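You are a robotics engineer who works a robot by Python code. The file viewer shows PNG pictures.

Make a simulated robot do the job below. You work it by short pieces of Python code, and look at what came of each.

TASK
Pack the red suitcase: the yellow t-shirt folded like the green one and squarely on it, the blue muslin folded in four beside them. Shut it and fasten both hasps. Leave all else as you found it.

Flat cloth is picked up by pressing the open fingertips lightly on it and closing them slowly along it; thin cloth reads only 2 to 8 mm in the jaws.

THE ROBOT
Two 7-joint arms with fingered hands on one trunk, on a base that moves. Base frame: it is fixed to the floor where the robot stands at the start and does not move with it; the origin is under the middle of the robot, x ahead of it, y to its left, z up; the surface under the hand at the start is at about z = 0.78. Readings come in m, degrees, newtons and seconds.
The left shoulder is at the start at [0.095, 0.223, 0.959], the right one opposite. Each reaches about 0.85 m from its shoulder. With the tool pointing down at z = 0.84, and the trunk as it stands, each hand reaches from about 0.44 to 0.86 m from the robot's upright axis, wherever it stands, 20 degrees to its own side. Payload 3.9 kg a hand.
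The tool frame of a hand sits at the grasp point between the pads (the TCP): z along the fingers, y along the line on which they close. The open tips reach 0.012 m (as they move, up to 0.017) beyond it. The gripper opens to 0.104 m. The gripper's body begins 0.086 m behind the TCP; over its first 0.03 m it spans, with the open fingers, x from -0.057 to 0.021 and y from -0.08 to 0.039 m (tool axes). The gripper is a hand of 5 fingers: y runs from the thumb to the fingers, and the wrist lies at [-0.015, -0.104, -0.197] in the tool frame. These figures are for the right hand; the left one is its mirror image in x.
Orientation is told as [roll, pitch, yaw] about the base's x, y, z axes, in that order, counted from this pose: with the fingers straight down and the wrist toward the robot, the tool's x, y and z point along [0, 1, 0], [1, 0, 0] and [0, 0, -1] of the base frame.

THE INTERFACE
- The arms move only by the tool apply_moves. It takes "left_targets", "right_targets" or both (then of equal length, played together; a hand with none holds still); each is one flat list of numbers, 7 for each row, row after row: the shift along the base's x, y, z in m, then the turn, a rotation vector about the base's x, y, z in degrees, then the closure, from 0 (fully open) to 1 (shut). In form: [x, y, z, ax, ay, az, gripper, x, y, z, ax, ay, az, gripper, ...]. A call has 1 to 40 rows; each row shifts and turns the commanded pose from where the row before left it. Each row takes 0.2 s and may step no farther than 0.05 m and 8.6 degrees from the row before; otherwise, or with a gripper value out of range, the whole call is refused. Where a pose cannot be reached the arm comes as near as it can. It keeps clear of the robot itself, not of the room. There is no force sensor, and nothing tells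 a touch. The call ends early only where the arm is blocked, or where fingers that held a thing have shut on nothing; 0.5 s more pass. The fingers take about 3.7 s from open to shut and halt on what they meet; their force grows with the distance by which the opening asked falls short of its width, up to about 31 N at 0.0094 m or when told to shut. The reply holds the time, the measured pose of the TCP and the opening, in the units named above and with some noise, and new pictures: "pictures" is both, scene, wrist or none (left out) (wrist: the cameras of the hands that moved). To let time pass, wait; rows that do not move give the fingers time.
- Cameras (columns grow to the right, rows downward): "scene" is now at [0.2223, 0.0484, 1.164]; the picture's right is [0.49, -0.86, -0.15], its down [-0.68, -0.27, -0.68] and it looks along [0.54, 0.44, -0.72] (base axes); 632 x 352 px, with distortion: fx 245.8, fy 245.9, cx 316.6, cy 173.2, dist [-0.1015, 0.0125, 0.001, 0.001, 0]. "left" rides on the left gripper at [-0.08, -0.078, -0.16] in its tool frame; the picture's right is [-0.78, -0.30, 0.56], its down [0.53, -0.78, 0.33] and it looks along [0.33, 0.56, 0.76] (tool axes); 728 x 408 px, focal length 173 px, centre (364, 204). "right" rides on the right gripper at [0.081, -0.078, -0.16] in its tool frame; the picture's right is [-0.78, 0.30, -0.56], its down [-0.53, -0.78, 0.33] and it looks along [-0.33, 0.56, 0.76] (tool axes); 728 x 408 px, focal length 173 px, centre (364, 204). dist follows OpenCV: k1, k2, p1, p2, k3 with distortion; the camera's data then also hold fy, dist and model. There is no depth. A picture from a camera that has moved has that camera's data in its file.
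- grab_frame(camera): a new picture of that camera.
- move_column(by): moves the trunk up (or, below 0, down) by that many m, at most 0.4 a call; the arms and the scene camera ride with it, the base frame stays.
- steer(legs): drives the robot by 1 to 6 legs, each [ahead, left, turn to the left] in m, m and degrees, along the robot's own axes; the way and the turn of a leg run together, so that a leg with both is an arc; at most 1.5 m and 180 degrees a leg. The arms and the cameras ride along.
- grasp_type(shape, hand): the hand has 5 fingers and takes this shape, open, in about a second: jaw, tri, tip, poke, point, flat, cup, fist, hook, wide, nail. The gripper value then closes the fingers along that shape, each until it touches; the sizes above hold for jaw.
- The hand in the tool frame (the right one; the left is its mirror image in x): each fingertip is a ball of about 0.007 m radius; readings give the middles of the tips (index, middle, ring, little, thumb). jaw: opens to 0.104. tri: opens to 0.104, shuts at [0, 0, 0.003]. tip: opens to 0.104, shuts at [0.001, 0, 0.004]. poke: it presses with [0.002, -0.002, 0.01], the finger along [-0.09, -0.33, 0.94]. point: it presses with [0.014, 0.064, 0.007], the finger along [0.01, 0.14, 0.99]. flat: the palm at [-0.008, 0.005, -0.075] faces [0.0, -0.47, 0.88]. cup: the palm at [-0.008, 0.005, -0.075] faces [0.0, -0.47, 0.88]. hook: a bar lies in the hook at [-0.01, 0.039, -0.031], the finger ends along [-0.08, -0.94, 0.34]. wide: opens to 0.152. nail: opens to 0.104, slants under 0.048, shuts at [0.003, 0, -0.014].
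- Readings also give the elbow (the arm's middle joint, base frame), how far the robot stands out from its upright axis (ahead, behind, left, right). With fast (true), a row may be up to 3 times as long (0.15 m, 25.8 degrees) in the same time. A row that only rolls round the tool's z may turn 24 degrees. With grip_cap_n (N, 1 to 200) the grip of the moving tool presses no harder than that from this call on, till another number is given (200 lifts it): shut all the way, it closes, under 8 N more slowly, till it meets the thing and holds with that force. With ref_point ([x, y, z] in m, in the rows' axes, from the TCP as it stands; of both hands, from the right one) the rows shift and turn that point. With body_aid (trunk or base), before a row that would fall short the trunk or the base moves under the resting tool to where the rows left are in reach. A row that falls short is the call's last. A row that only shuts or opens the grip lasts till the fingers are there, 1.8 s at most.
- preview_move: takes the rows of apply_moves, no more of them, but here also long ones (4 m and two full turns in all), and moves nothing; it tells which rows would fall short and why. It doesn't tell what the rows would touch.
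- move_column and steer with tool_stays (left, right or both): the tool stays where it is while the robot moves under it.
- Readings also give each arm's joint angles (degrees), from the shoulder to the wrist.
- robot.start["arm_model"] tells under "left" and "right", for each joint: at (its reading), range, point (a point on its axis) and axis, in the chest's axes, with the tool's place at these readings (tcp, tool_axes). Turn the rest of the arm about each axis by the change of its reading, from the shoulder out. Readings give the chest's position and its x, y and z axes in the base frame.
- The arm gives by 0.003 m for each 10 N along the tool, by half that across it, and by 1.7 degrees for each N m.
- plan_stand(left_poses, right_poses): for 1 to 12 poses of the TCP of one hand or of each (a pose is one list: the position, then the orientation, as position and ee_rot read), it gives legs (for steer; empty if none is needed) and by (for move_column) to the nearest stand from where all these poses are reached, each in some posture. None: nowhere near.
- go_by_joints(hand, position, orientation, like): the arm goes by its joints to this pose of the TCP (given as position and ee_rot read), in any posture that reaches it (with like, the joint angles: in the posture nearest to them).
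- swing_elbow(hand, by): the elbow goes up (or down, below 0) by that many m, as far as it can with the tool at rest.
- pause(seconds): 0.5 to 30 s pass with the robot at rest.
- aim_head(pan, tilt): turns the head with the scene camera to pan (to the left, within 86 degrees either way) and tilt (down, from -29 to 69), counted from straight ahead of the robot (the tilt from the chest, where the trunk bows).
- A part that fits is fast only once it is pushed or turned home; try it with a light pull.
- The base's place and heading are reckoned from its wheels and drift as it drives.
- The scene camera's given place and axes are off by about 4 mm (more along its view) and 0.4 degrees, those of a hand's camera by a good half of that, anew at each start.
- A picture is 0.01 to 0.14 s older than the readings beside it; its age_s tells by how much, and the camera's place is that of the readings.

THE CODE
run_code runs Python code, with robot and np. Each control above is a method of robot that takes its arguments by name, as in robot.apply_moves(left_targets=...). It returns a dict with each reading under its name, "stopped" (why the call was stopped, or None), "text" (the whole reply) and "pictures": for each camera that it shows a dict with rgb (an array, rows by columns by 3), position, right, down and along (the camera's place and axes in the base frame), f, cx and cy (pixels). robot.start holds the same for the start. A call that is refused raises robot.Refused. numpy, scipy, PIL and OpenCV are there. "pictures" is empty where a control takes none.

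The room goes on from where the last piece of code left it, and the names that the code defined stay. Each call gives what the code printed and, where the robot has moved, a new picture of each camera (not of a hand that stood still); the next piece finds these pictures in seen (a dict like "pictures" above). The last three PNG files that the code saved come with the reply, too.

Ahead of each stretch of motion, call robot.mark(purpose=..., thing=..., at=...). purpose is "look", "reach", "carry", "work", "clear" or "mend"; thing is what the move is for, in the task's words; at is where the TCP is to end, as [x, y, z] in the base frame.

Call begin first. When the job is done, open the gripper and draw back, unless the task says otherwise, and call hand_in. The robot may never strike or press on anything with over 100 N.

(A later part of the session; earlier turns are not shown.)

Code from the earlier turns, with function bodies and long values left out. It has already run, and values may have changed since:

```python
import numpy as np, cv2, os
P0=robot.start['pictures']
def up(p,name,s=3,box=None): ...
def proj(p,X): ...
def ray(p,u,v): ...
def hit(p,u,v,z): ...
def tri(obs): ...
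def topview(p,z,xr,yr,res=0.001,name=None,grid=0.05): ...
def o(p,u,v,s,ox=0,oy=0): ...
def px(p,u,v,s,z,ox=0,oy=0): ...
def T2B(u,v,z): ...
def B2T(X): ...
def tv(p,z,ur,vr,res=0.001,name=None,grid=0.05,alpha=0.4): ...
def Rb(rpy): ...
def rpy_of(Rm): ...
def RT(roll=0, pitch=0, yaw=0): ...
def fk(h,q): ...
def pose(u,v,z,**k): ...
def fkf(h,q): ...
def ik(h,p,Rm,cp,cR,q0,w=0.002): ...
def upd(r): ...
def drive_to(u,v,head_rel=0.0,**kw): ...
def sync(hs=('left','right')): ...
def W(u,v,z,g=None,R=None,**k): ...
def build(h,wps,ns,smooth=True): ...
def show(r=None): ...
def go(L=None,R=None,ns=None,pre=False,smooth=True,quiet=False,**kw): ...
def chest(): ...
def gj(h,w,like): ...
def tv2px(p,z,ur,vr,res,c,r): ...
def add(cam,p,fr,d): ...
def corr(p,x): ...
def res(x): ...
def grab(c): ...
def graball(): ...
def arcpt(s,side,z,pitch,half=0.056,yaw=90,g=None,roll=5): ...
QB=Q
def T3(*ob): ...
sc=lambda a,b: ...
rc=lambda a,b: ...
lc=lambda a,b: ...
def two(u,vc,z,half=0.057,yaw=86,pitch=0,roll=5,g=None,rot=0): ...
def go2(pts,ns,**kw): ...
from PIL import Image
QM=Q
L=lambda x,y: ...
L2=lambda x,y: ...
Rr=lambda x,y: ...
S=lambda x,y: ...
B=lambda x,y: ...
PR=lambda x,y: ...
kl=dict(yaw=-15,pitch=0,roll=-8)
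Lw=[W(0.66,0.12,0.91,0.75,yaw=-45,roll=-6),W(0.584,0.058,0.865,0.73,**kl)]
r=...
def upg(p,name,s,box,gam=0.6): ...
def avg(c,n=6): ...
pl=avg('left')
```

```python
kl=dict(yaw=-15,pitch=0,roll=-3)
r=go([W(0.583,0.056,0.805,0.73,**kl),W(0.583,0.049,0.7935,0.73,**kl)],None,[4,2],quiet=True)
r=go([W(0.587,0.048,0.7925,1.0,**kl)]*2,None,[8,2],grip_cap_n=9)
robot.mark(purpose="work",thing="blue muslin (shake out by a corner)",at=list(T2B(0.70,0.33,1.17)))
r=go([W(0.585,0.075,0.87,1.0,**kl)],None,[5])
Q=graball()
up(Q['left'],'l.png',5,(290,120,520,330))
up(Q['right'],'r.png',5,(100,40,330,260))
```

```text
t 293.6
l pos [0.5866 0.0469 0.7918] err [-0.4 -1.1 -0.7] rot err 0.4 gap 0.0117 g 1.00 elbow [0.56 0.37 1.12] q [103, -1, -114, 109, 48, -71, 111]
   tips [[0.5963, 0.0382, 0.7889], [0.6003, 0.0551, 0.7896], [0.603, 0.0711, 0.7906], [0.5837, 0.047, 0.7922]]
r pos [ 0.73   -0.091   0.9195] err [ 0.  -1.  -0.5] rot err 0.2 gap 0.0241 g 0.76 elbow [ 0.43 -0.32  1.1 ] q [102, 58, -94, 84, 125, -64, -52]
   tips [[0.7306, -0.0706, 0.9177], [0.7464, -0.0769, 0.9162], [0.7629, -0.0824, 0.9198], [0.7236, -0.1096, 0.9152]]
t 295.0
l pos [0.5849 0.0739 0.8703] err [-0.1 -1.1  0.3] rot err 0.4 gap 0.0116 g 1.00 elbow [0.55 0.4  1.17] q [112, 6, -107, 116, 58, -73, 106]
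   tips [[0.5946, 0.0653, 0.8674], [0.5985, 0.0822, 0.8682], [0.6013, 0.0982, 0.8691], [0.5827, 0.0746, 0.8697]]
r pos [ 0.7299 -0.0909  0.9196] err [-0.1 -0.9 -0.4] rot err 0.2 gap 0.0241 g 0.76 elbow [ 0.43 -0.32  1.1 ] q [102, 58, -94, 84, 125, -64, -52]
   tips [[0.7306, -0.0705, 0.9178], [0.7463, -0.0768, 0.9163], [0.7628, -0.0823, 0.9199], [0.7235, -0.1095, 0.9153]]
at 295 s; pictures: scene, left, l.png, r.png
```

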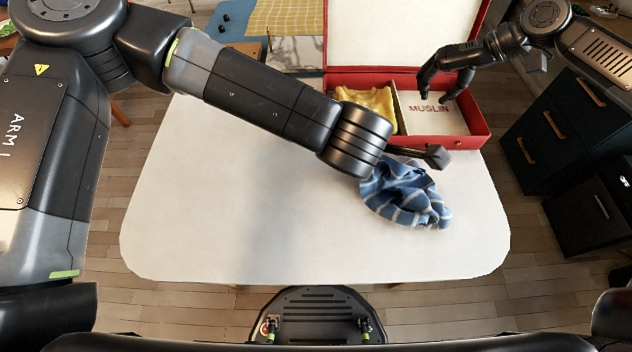

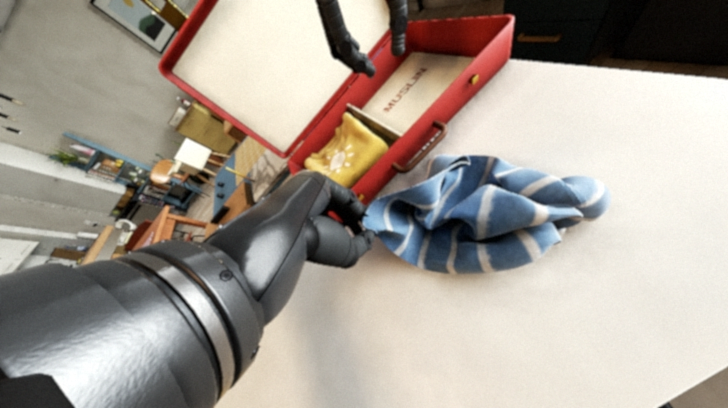

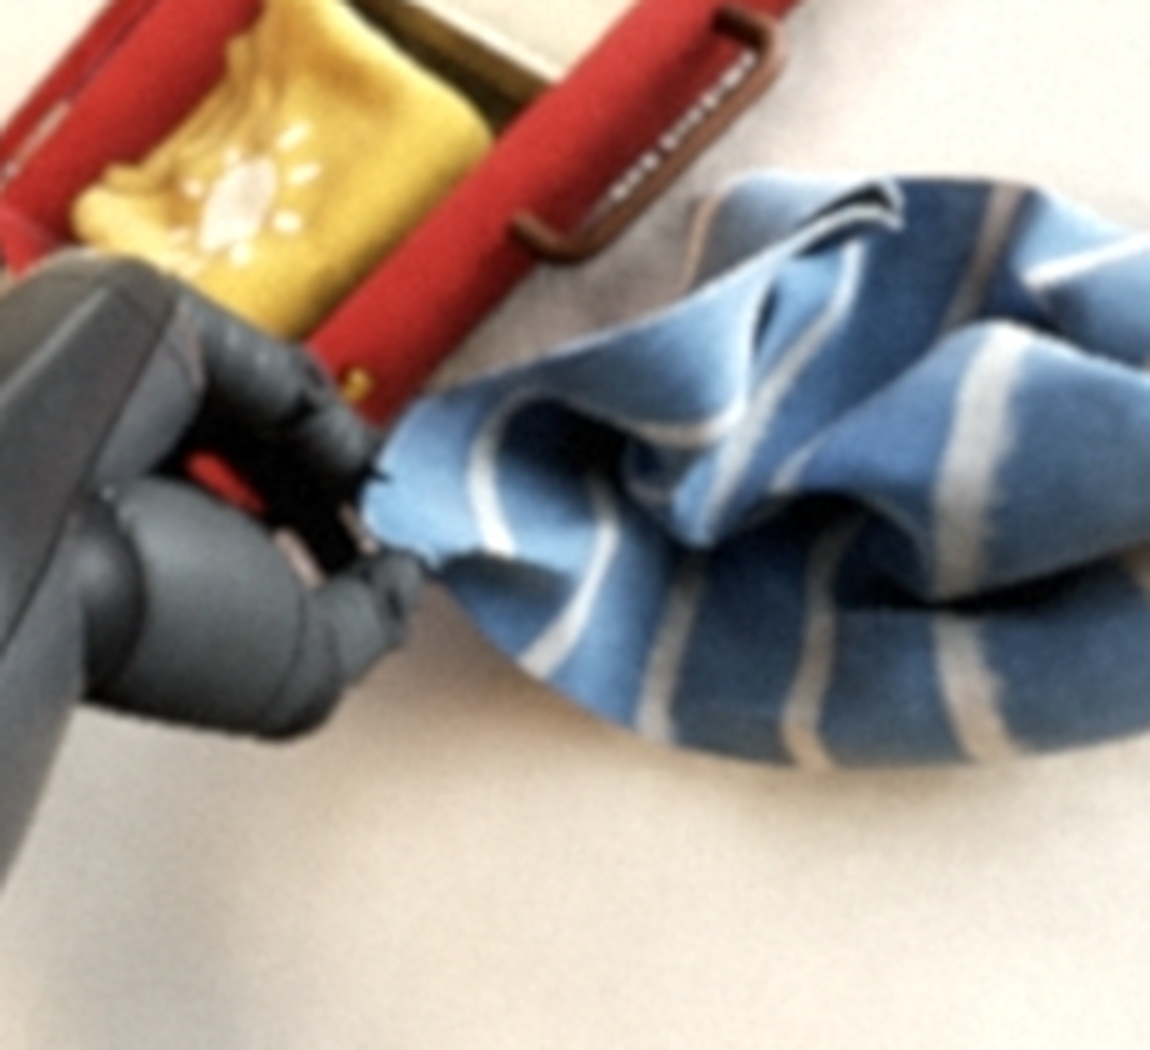

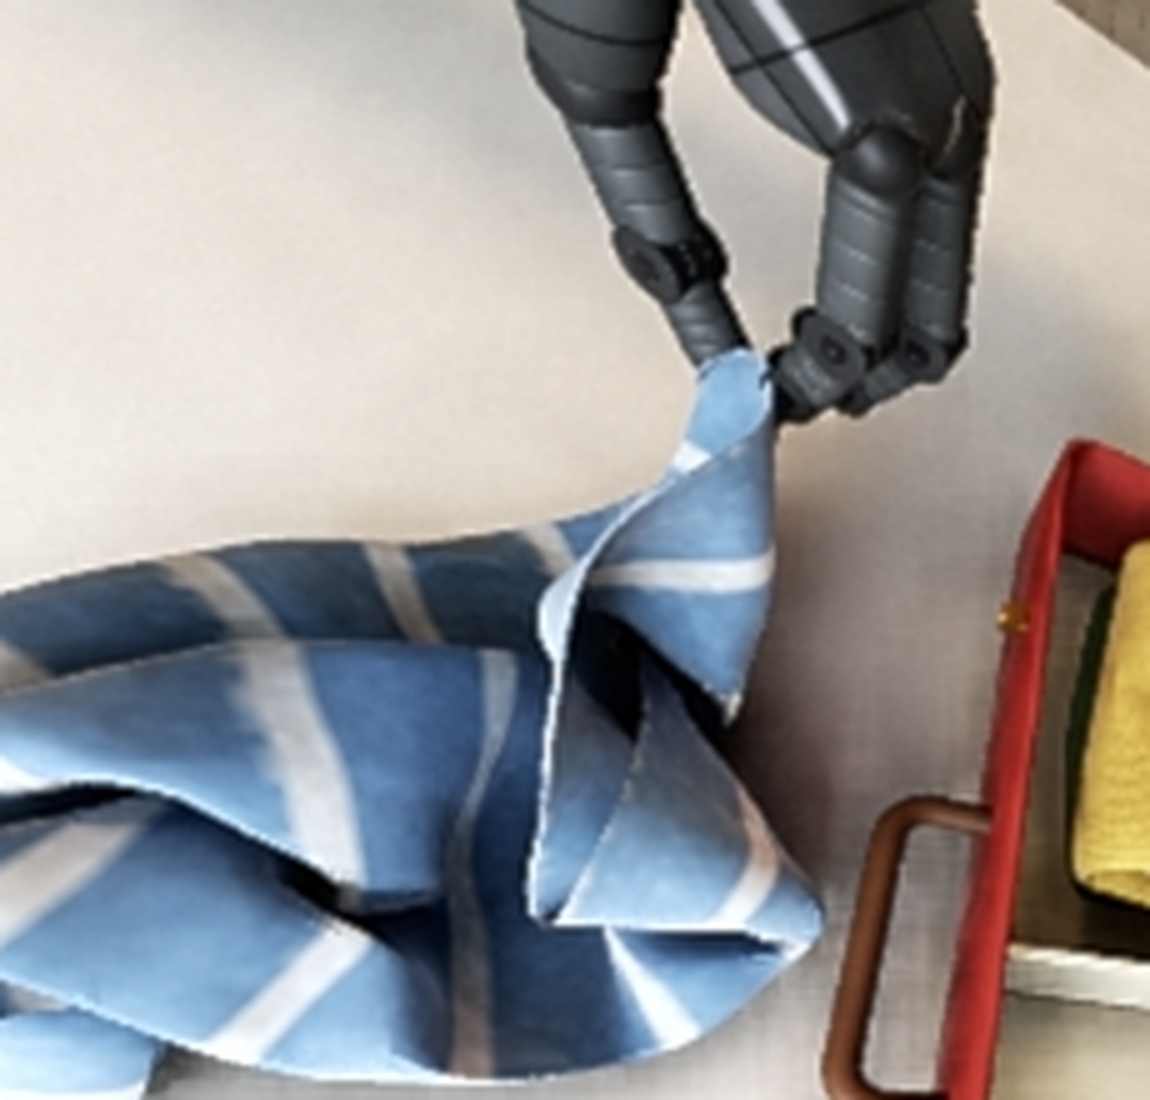

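```python
Lw=[W(0.585,0.14,1.03,1.0,yaw=-35,roll=-12,pitch=-5),W(0.60,0.24,1.17,1.0,yaw=-55,roll=-25,pitch=-10),W(0.61,0.33,1.20,1.0,yaw=-62,roll=-30,pitch=-10)]
Rw=[W(0.70,-0.09,0.94,0.7,yaw=72,roll=10),W(0.64,-0.05,0.95,0.6,yaw=75,roll=20),W(0.60,0.06,0.95,0.5,yaw=78,roll=30)]
r=go(Lw,Rw,[6,6,5],pre=True)
if 'every row' in r['text']:
    r=go(Lw,Rw,[6,6,5])
    Q=graball()
    up(Q['scene'],'s.png',4,(120,0,400,240))
    up(Q['right'],'r.png',4,(220,20,470,290))
    up(Q['left'],'l.png',4,(300,170,540,408))
```

```text
left rows 17 max step 0.032 m 3.8 deg
right rows 17 max step 0.029 m 2.1 deg
every row is in reach
left fingertips at the last pose, as now bent (base frame): [[0.487, 0.486, 1.204], [0.498, 0.498, 1.203], [0.507, 0.512, 1.202], [0.515, 0.527, 1.212], [0.482, 0.498, 1.199]]
right fingertips at the last pose, as now bent (base frame): [[0.547, 0.254, 0.956], [0.564, 0.256, 0.954], [0.582, 0.256, 0.956], [0.597, 0.255, 0.967], [0.556, 0.22, 0.937]]
t 300.8
l pos [0.61   0.3299 1.1997] err [ 0.  -0.1 -0.3] rot err 0.2 gap 0.0114 g 1.00 elbow [0.36 0.69 1.15] q [120, 68, -73, 109, 129, -56, -8]
   tips [[0.611, 0.3171, 1.2034], [0.6255, 0.3267, 1.2027], [0.6385, 0.3364, 1.2018], [0.6092, 0.3313, 1.198]]
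r pos [0.6005 0.0589 0.9496] err [ 0.5 -1.1 -0.4] rot err 0.4 gap 0.0507 g 0.50 elbow [ 0.38 -0.35  1.08] q [94, 67, -91, 117, 141, -38, -54]
   tips [[0.6019, 0.0901, 0.963], [0.6188, 0.0869, 0.9612], [0.635, 0.0822, 0.9624], [0.595, 0.0321, 0.9314]]
at 301 s; pictures: scene, right, left, s.png, r.png, l.png
```

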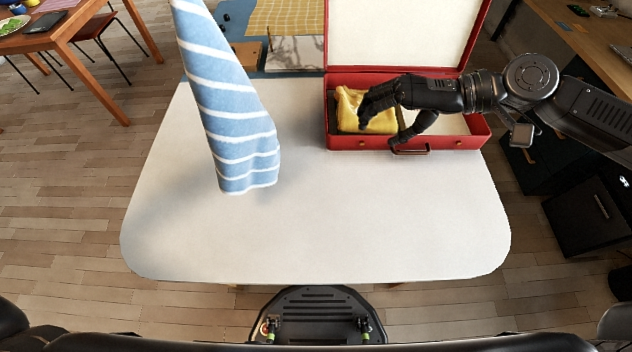

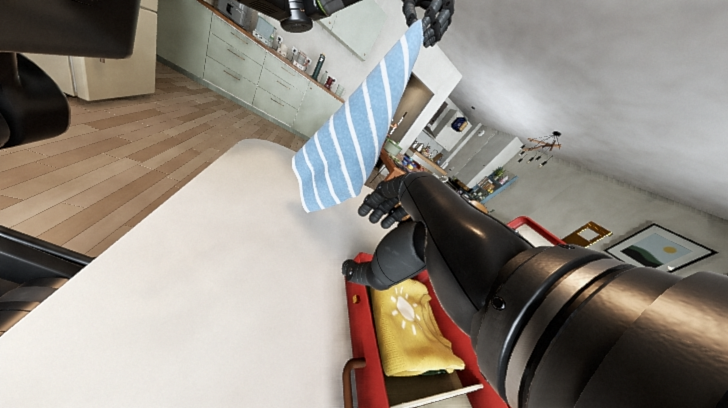

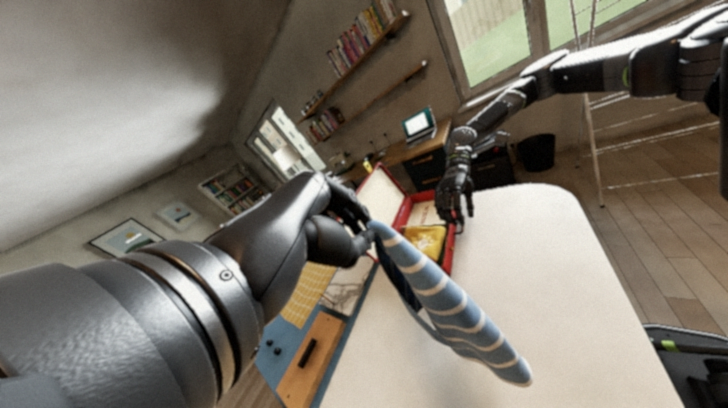

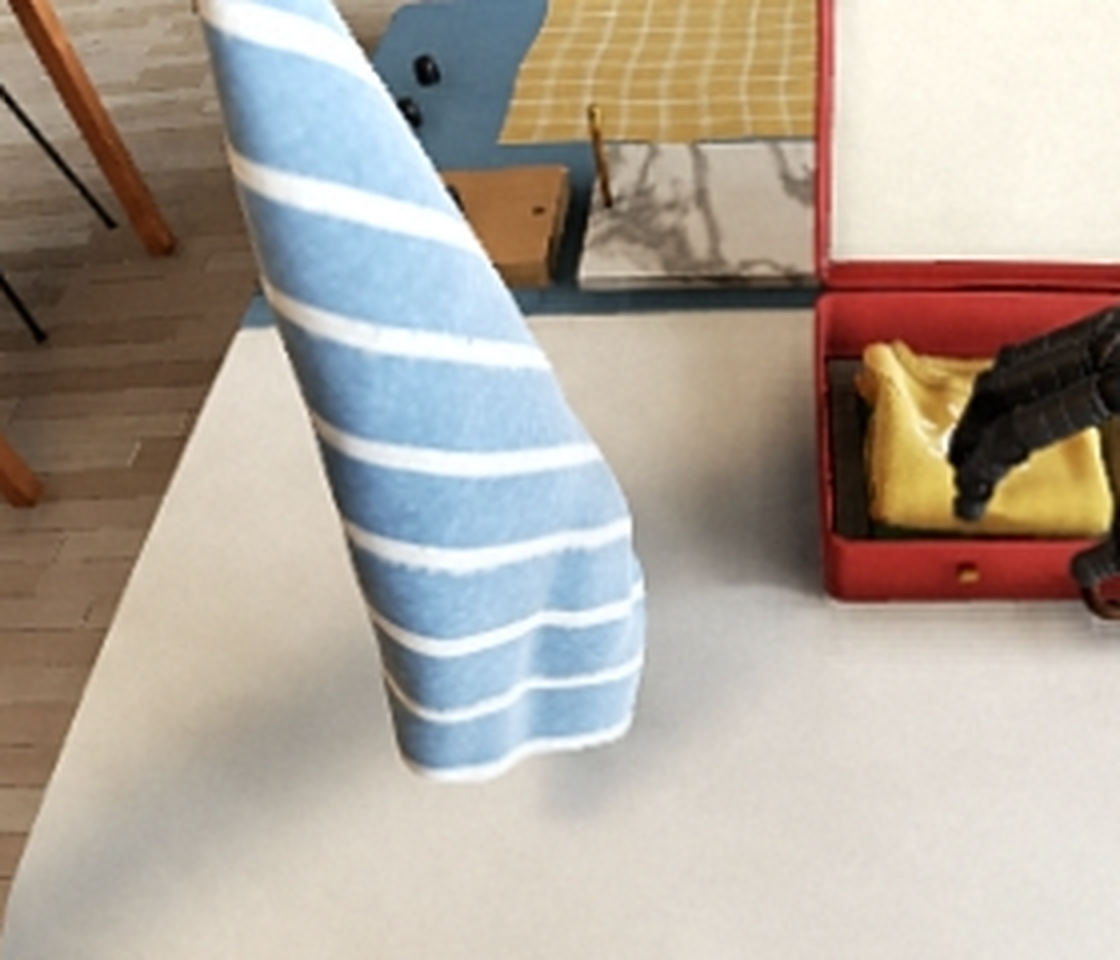

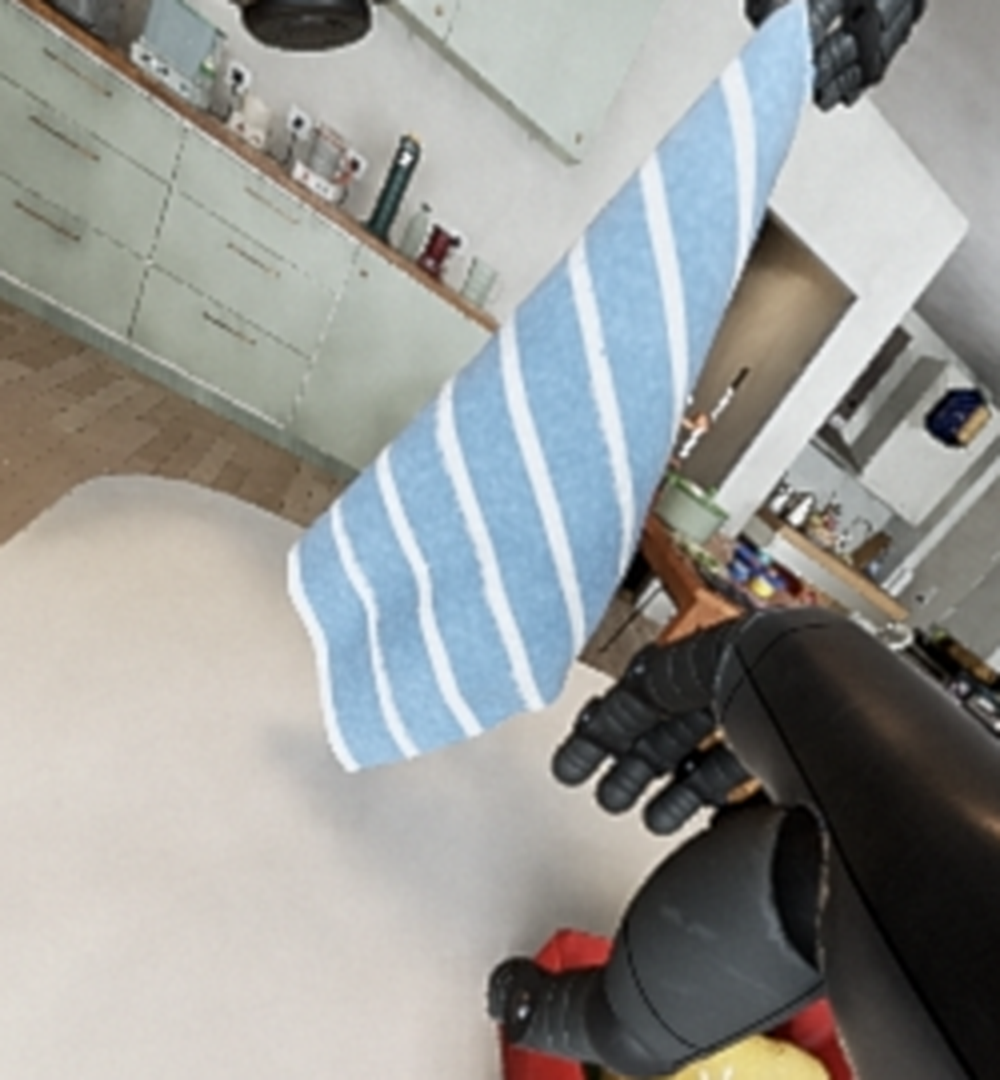

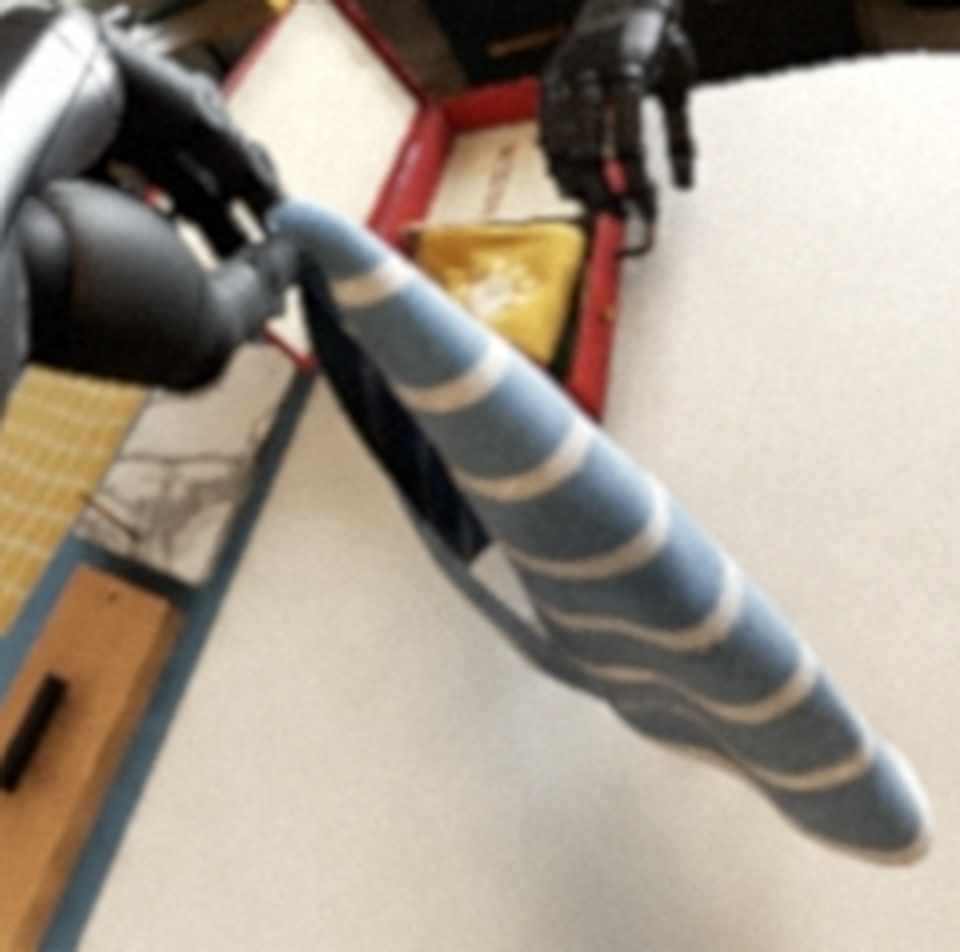

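```python
Q=graball(); QK=Q
L=lambda x,y:o(Q['left'],x,y,4,300,170)
Rr=lambda x,y:o(Q['right'],x,y,4,220,20)
S=lambda x,y:o(Q['scene'],x,y,4,120,0)
def curve3(Acurve,Bcurve,fa,fb,n=40):
    Bc=np.array(Bcurve,float); t=np.linspace(0,len(Bc)-1,n*len(Bc)//4)
    Bi=np.c_[np.interp(t,range(len(Bc)),Bc[:,0]),np.interp(t,range(len(Bc)),Bc[:,1])]
    for a in Acurve:
        res=[(sum(T3(fa(*a),fb(*b))[1]),T3(fa(*a),fb(*b))[0]) for b in Bi]
        print(a,min(res,key=lambda t:t[0]))
print('white edge'); curve3([(350,770),(330,715),(322,650),(298,600),(290,570)],[(400,750),(420,772),(470,775),(510,760),(560,748),(620,735),(632,715)],Rr,S)
print('stripe3'); curve3([(540,705),(510,640),(480,540),(450,440),(445,395)],[(345,520),(380,550),(440,562),(520,548),(580,530),(628,522)],Rr,S)
pl=avg('left'); upg(pl,'l.png',7,(350,205,545,400),0.6)
```

```text
white edge
(350, 770) (0.0, array([0.587, 0.257, 0.804]))
(330, 715) (0.1, array([0.562, 0.253, 0.837]))
(322, 650) (0.2, array([0.557, 0.376, 0.802]))
(298, 600) (0.0, array([0.528, 0.337, 0.85 ]))
(290, 570) (0.0, array([0.517, 0.324, 0.872]))
stripe3
(540, 705) (2.7, array([0.762, 0.474, 0.779]))
(510, 640) (0.0, array([0.627, 0.259, 0.919]))
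(480, 540) (0.0, array([0.588, 0.269, 0.957]))
(450, 440) (0.0, array([0.562, 0.325, 0.98 ]))
(445, 395) (0.0, array([0.549, 0.324, 0.998]))
at 303 s; pictures: l.png
```

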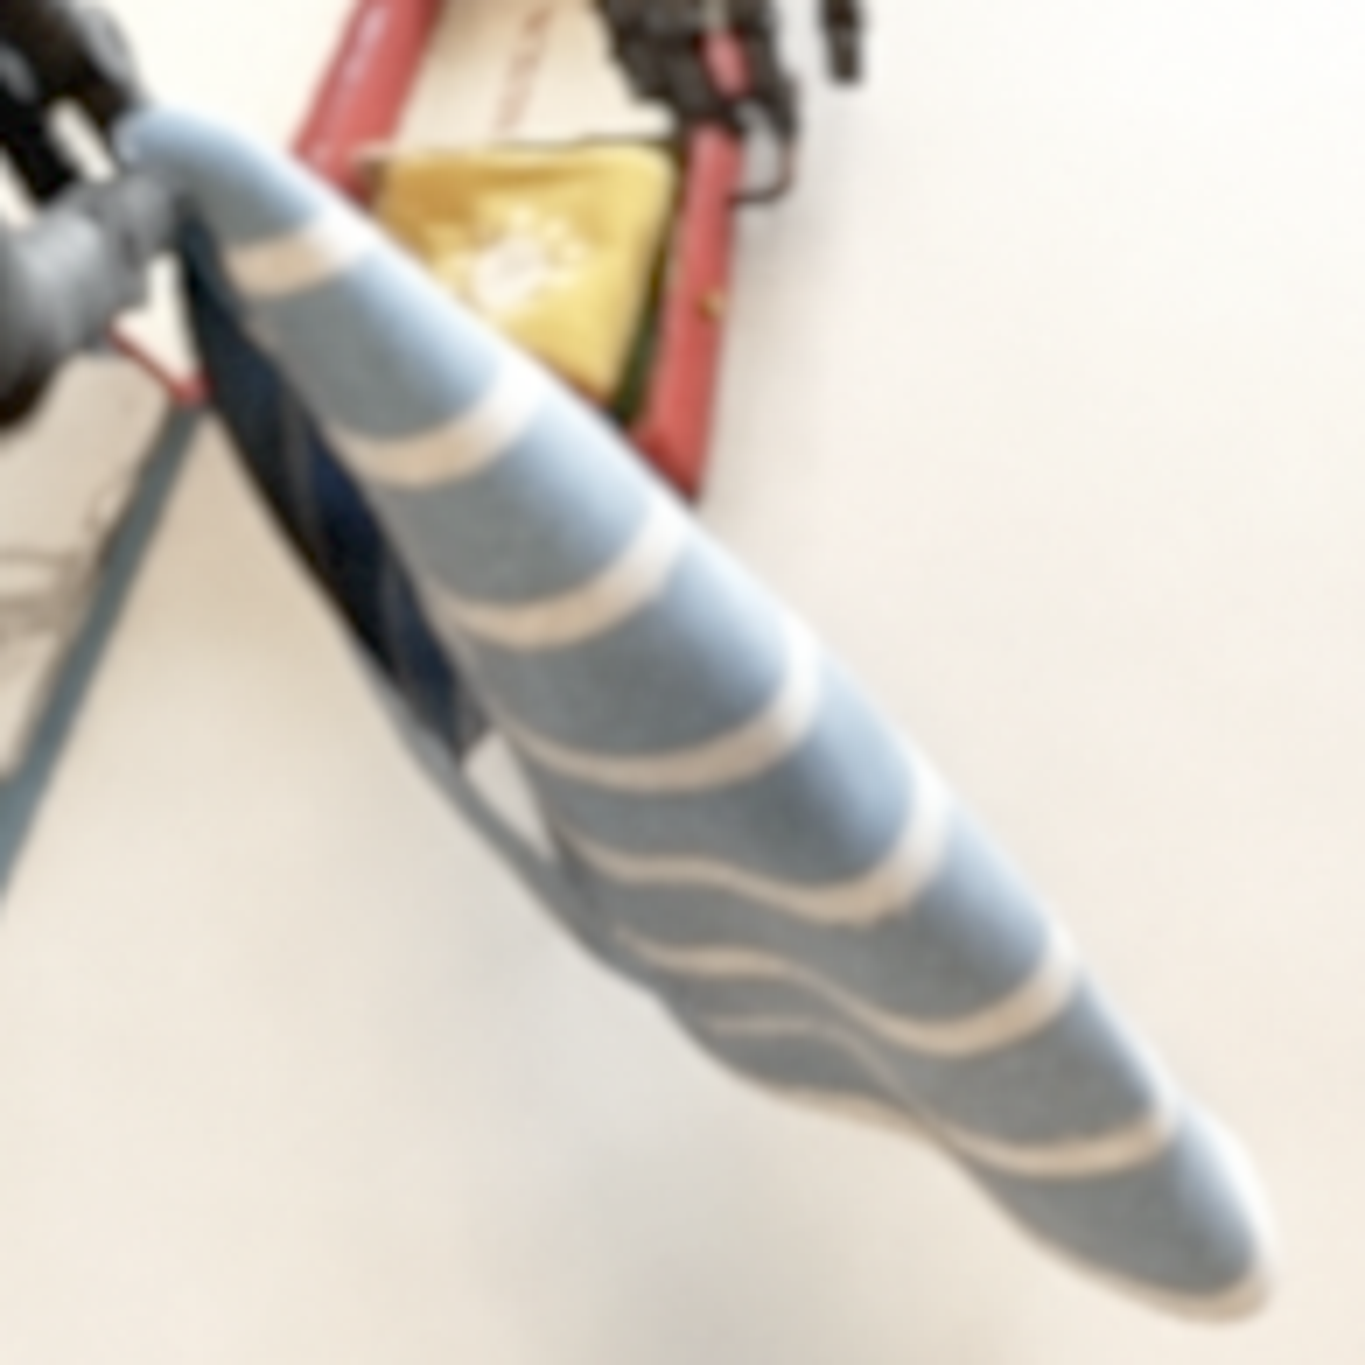

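```python
Lw=[W(0.71,0.535,1.185,1.0,yaw=-60,roll=-30,pitch=-10),W(0.665,0.44,1.12,1.0,yaw=-62,roll=-24,pitch=-7),W(0.60,0.30,0.97,1.0,yaw=-66,roll=-12,pitch=0),W(0.53,0.15,0.83,1.0,yaw=-72,roll=0,pitch=6)]
Rw=[W(0.60,0.0,0.95,0.55,yaw=76,roll=22),W(0.59,-0.04,0.945,0.6,yaw=76,roll=16),W(0.58,-0.08,0.94,0.65,yaw=76,roll=10),W(0.57,-0.09,0.93,0.7,yaw=76,roll=6)]
r=go(Lw,Rw,[6,4,6,7],pre=True)
if 'every row' in r['text']:
    robot.mark(purpose="work",thing="blue muslin (lay it down, open side up)",at=list(T2B(0.53,0.15,0.83)))
    r=go(Lw,Rw,[6,4,6,7])
    Q=graball()
    up(Q['scene'],'s.png',4,(120,60,400,280))
```

```text
left rows 23 max step 0.070 m 2.4 deg
right rows 23 max step 0.011 m 1.5 deg
every row is in reach
left fingertips at the last pose, as now bent (base frame): [[0.462, 0.289, 0.827], [0.476, 0.299, 0.826], [0.488, 0.31, 0.827], [0.502, 0.317, 0.837], [0.459, 0.303, 0.83]]
right fingertips at the last pose, as now bent (base frame): [[0.563, 0.117, 0.929], [0.58, 0.118, 0.929], [0.597, 0.119, 0.932], [0.613, 0.121, 0.944], [0.574, 0.052, 0.923]]
left rows 23 max step 0.070 m 2.4 deg
Traceback (most recent call last):
  File "code99", line 6, in <module>
    r=go(Lw,Rw,[6,4,6,7])
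  File "code8", line 40, in go
    r=upd(robot.apply_moves(**args,**kw))
          ~~~~~~~~~~~~~~~~~^^^^^^^^^^^^^
Refused: row 1 steps farther than a row can; nothing moved
at 303 s; pictures: scene
```

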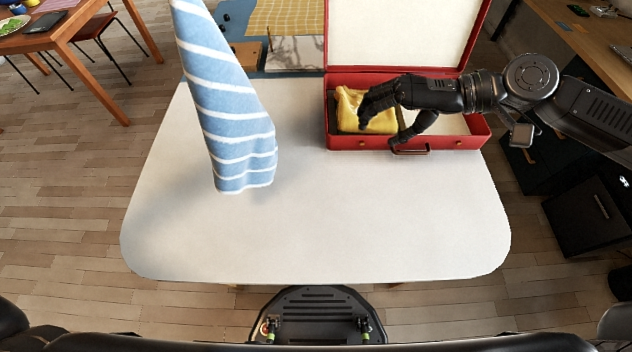

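```python
sync()
r=go(Lw,Rw,[10,5,7,8],pre=True)
if 'every row' in r['text']:
    r=go(Lw,Rw,[10,5,7,8])
    Q=graball()
    up(Q['scene'],'s.png',4,(120,60,400,280))
```

```text
left rows 30 max step 0.049 m 2.1 deg
right rows 30 max step 0.009 m 1.2 deg
every row is in reach
left fingertips at the last pose, as now bent (base frame): [[0.462, 0.289, 0.828], [0.476, 0.299, 0.827], [0.488, 0.31, 0.827], [0.502, 0.318, 0.838], [0.459, 0.303, 0.83]]
right fingertips at the last pose, as now bent (base frame): [[0.562, 0.118, 0.93], [0.579, 0.119, 0.929], [0.596, 0.12, 0.932], [0.612, 0.121, 0.945], [0.574, 0.053, 0.924]]
t 310.0
l pos [0.5296 0.1493 0.83  ] err [-0.4 -0.7 -0. ] rot err 0.4 gap 0.0114 g 1.00 elbow [0.52 0.55 1.07] q [94, 33, -100, 124, 73, -48, 26]
   tips [[0.5275, 0.1365, 0.8269], [0.5438, 0.1425, 0.8267], [0.5587, 0.1489, 0.8268], [0.5289, 0.1515, 0.8295]]
r pos [ 0.5702 -0.0912  0.9303] err [ 0.2 -1.2  0.3] rot err 0.6 gap 0.0303 g 0.70 elbow [ 0.3  -0.38  1.09] q [101, 82, -89, 117, 124, -63, -47]
   tips [[0.5697, -0.0669, 0.9292], [0.5857, -0.0723, 0.928], [0.6011, -0.0753, 0.9317], [0.5654, -0.1134, 0.9249]]
at 310 s; pictures: scene, right, left, s.png
```

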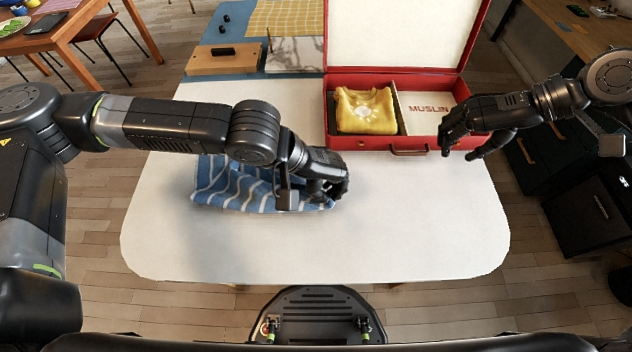

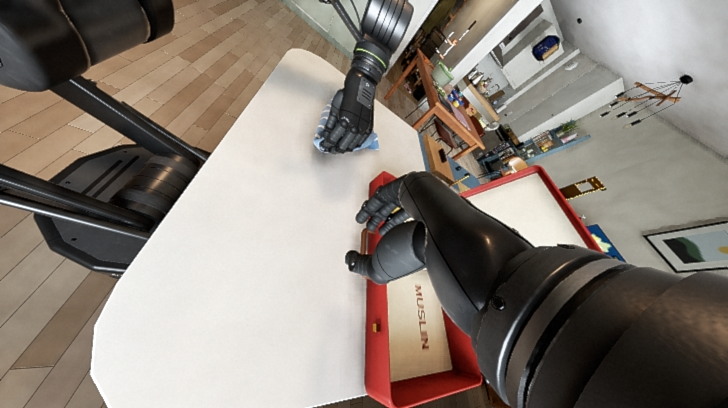

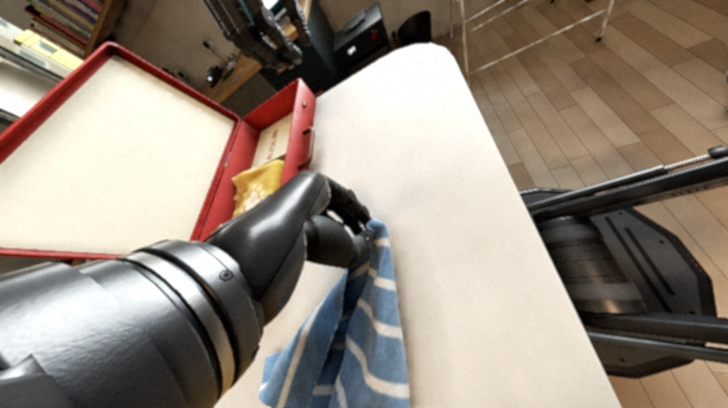

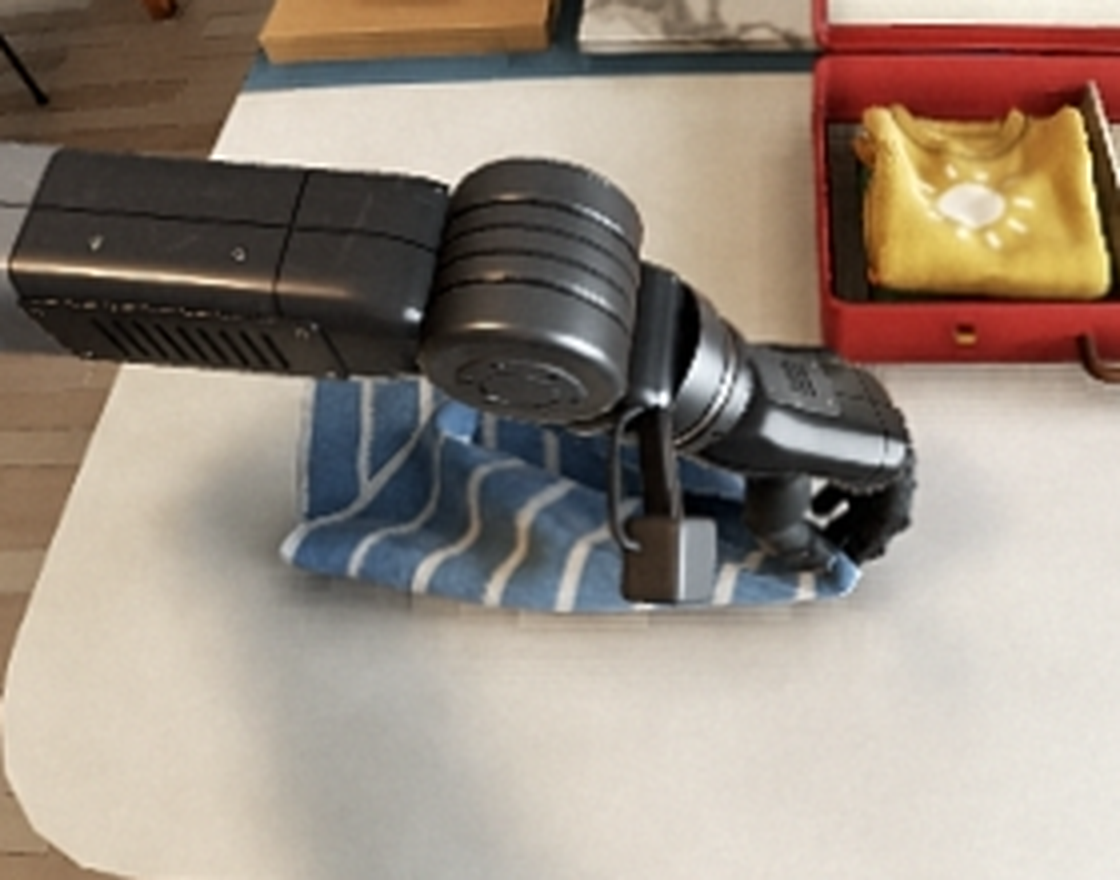

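```python
Lw=[W(0.525,0.14,0.805,1.0,yaw=-72,roll=0,pitch=6),W(0.525,0.14,0.812,0.72,yaw=-72,roll=0,pitch=6),W(0.53,0.16,0.88,0.72,yaw=-72,roll=-3,pitch=5),W(0.62,0.50,0.92,0.72,yaw=-76,roll=-12,pitch=0)]
Rw=[W(0.57,-0.09,0.93,0.7,yaw=76,roll=6),W(0.57,-0.088,0.93,0.7,yaw=76,roll=6),W(0.565,-0.07,0.925,0.7,yaw=76,roll=6),W(0.54,0.08,0.89,0.72,yaw=80,roll=6)]
ns=[2,4,3,10]
r=go(Lw,Rw,ns,pre=True)
if 'every row' in r['text']:
    robot.mark(purpose="reach",thing="blue muslin corners",at=list(T2B(0.62,0.50,0.92)))
    r=go(Lw,Rw,ns,quiet=True)
    Q=graball()
    up(Q['scene'],'s.png',5,(160,110,380,240))
    up(Q['left'],'l.png',4,(320,60,580,300))
    up(Q['right'],'r.png',5,(260,90,450,290))
```

```text
left rows 19 max step 0.055 m 1.1 deg
right rows 19 max step 0.022 m 0.4 deg
every row is in reach
left fingertips at the last pose, as now bent (base frame): [[0.442, 0.65, 0.92], [0.456, 0.659, 0.92], [0.469, 0.669, 0.921], [0.482, 0.678, 0.932], [0.44, 0.664, 0.92]]
right fingertips at the last pose, as now bent (base frame): [[0.482, 0.26, 0.889], [0.499, 0.262, 0.888], [0.515, 0.265, 0.891], [0.53, 0.268, 0.904], [0.494, 0.216, 0.885]]
left rows 19 max step 0.055 m 1.1 deg
Traceback (most recent call last):
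  File "code101", line 7, in <module>
    r=go(Lw,Rw,ns,quiet=True)
  File "code8", line 40, in go
    r=upd(robot.apply_moves(**args,**kw))
          ~~~~~~~~~~~~~~~~~^^^^^^^^^^^^^
Refused: row 18 steps farther than a row can; nothing moved
at 310 s; pictures: scene
```

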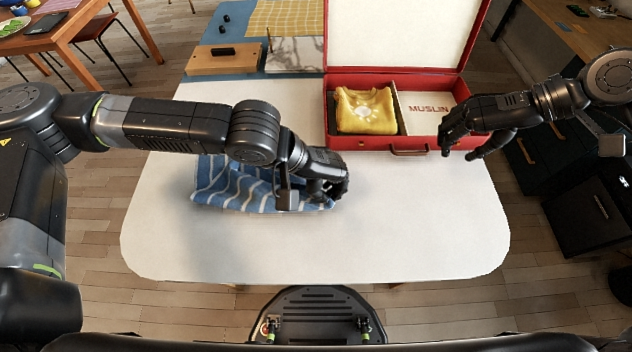

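```python
sync()
Lw=[W(0.525,0.14,0.805,1.0,yaw=-72,roll=0,pitch=6),W(0.525,0.14,0.812,0.72,yaw=-72,roll=0,pitch=6),W(0.53,0.16,0.88,0.72,yaw=-72,roll=-3,pitch=5),W(0.58,0.35,0.915,0.72,yaw=-74,roll=-8,pitch=3),W(0.62,0.50,0.92,0.72,yaw=-76,roll=-12,pitch=0)]
Rw=[W(0.57,-0.09,0.93,0.7,yaw=76,roll=6),W(0.57,-0.088,0.93,0.7,yaw=76,roll=6),W(0.565,-0.07,0.925,0.7,yaw=76,roll=6),W(0.55,0.01,0.91,0.72,yaw=78,roll=6),W(0.54,0.08,0.89,0.72,yaw=80,roll=6)]
ns=[2,4,3,5,5]
r=go(Lw,Rw,ns,quiet=True)
Q=graball()
up(Q['scene'],'s.png',5,(160,110,380,240))
up(Q['left'],'l.png',4,(320,60,580,300))
up(Q['right'],'r.png',5,(260,90,450,290))
```

```text
at 315 s; pictures: scene, right, left, s.png, l.png, r.png
```

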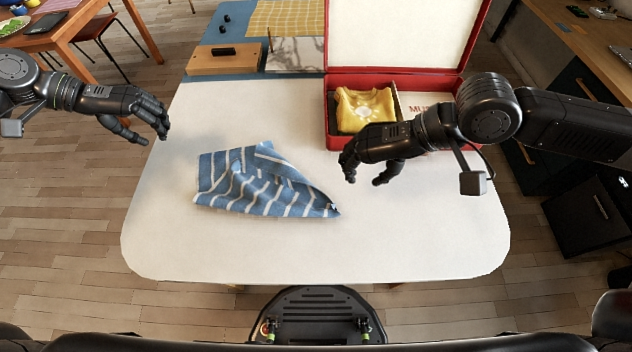

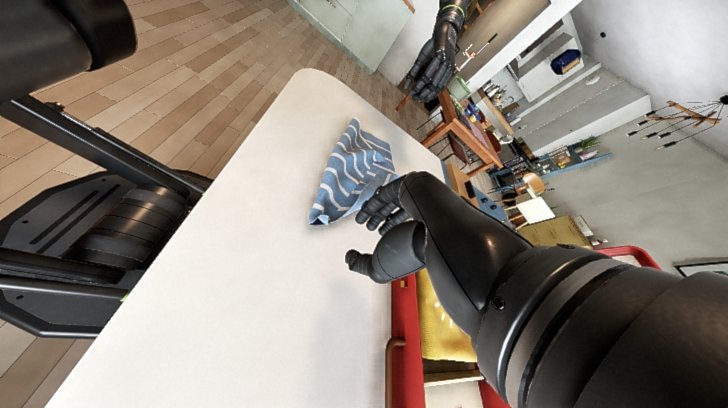

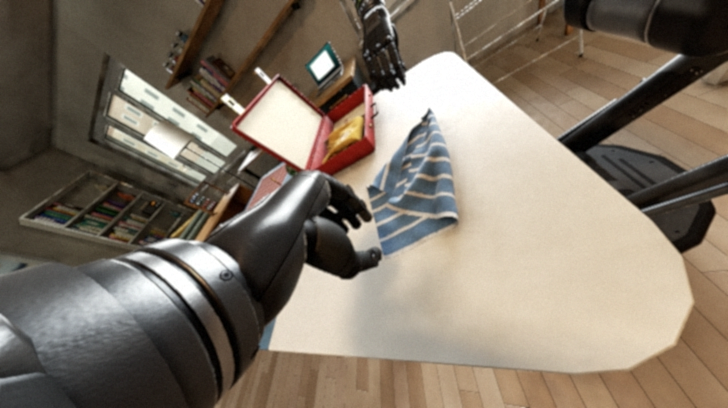

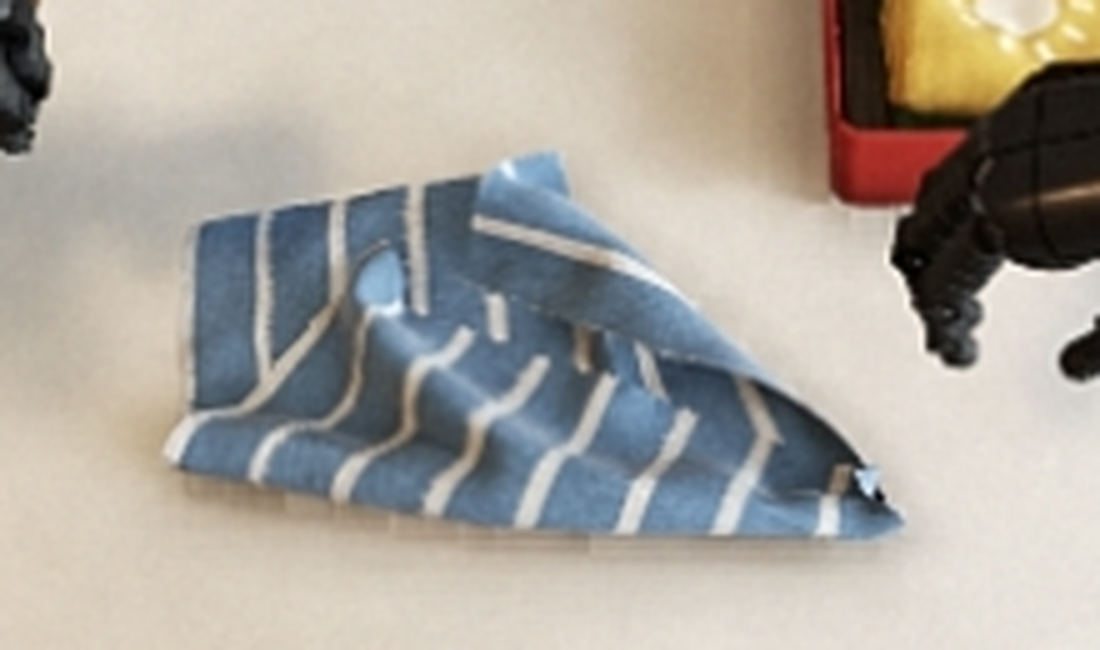

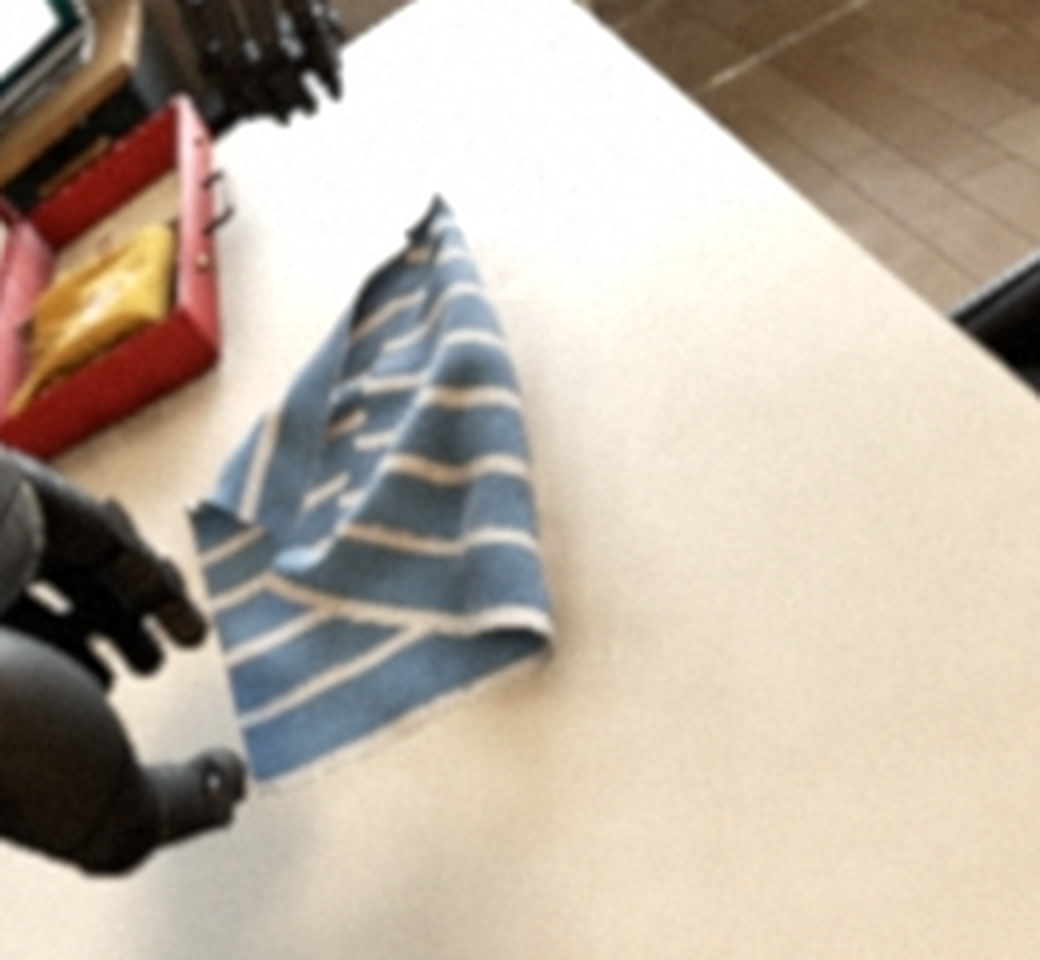

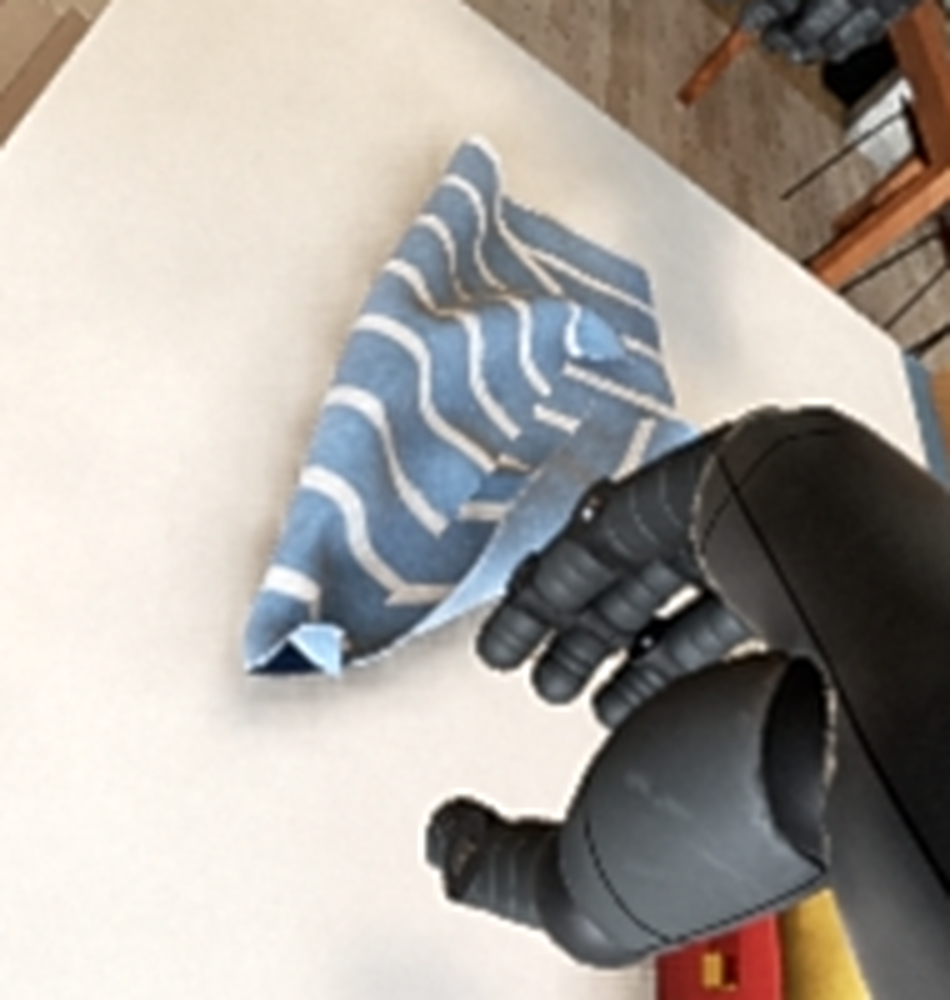

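```python
Q0=Q
r=drive_to(0.11,0.31,tool_stays='left')
sync(); show()
Q=graball()
up(Q['scene'],'s.png',6,(210,110,400,220))
tv(Q['scene'],0.783,(0.45,0.78),(0.08,0.6),0.0005,'tv.png',0.05)
up(Q['right'],'r.png',5,(260,110,450,300))
```

```text
leg [-0.08196807  0.13942163] 0.1999999999999971
l pos [0.6222 0.5002 0.9202] err [0. 0. 0.] rot err 0.0 gap 0.0289 g 0.72 elbow [0.35 0.8  1.09] q [96, 57, -88, 91, 128, -59, -52]
   tips [[0.6218, 0.4788, 0.9207], [0.6379, 0.4819, 0.9209], [0.6547, 0.486, 0.9235], [0.6169, 0.5213, 0.9122]]
r pos [0.4595 0.2214 0.8903] err [0. 0. 0.] rot err 0.0 gap 0.0289 g 0.72 elbow [ 0.34 -0.18  1.1 ] q [101, 59, -98, 131, 98, -43, -12]
   tips [[0.4576, 0.2439, 0.8889], [0.474, 0.2411, 0.8879], [0.4895, 0.239, 0.8917], [0.4561, 0.1988, 0.8851]]
at 319 s; pictures: scene, right, s.png, tv.png, r.png
```

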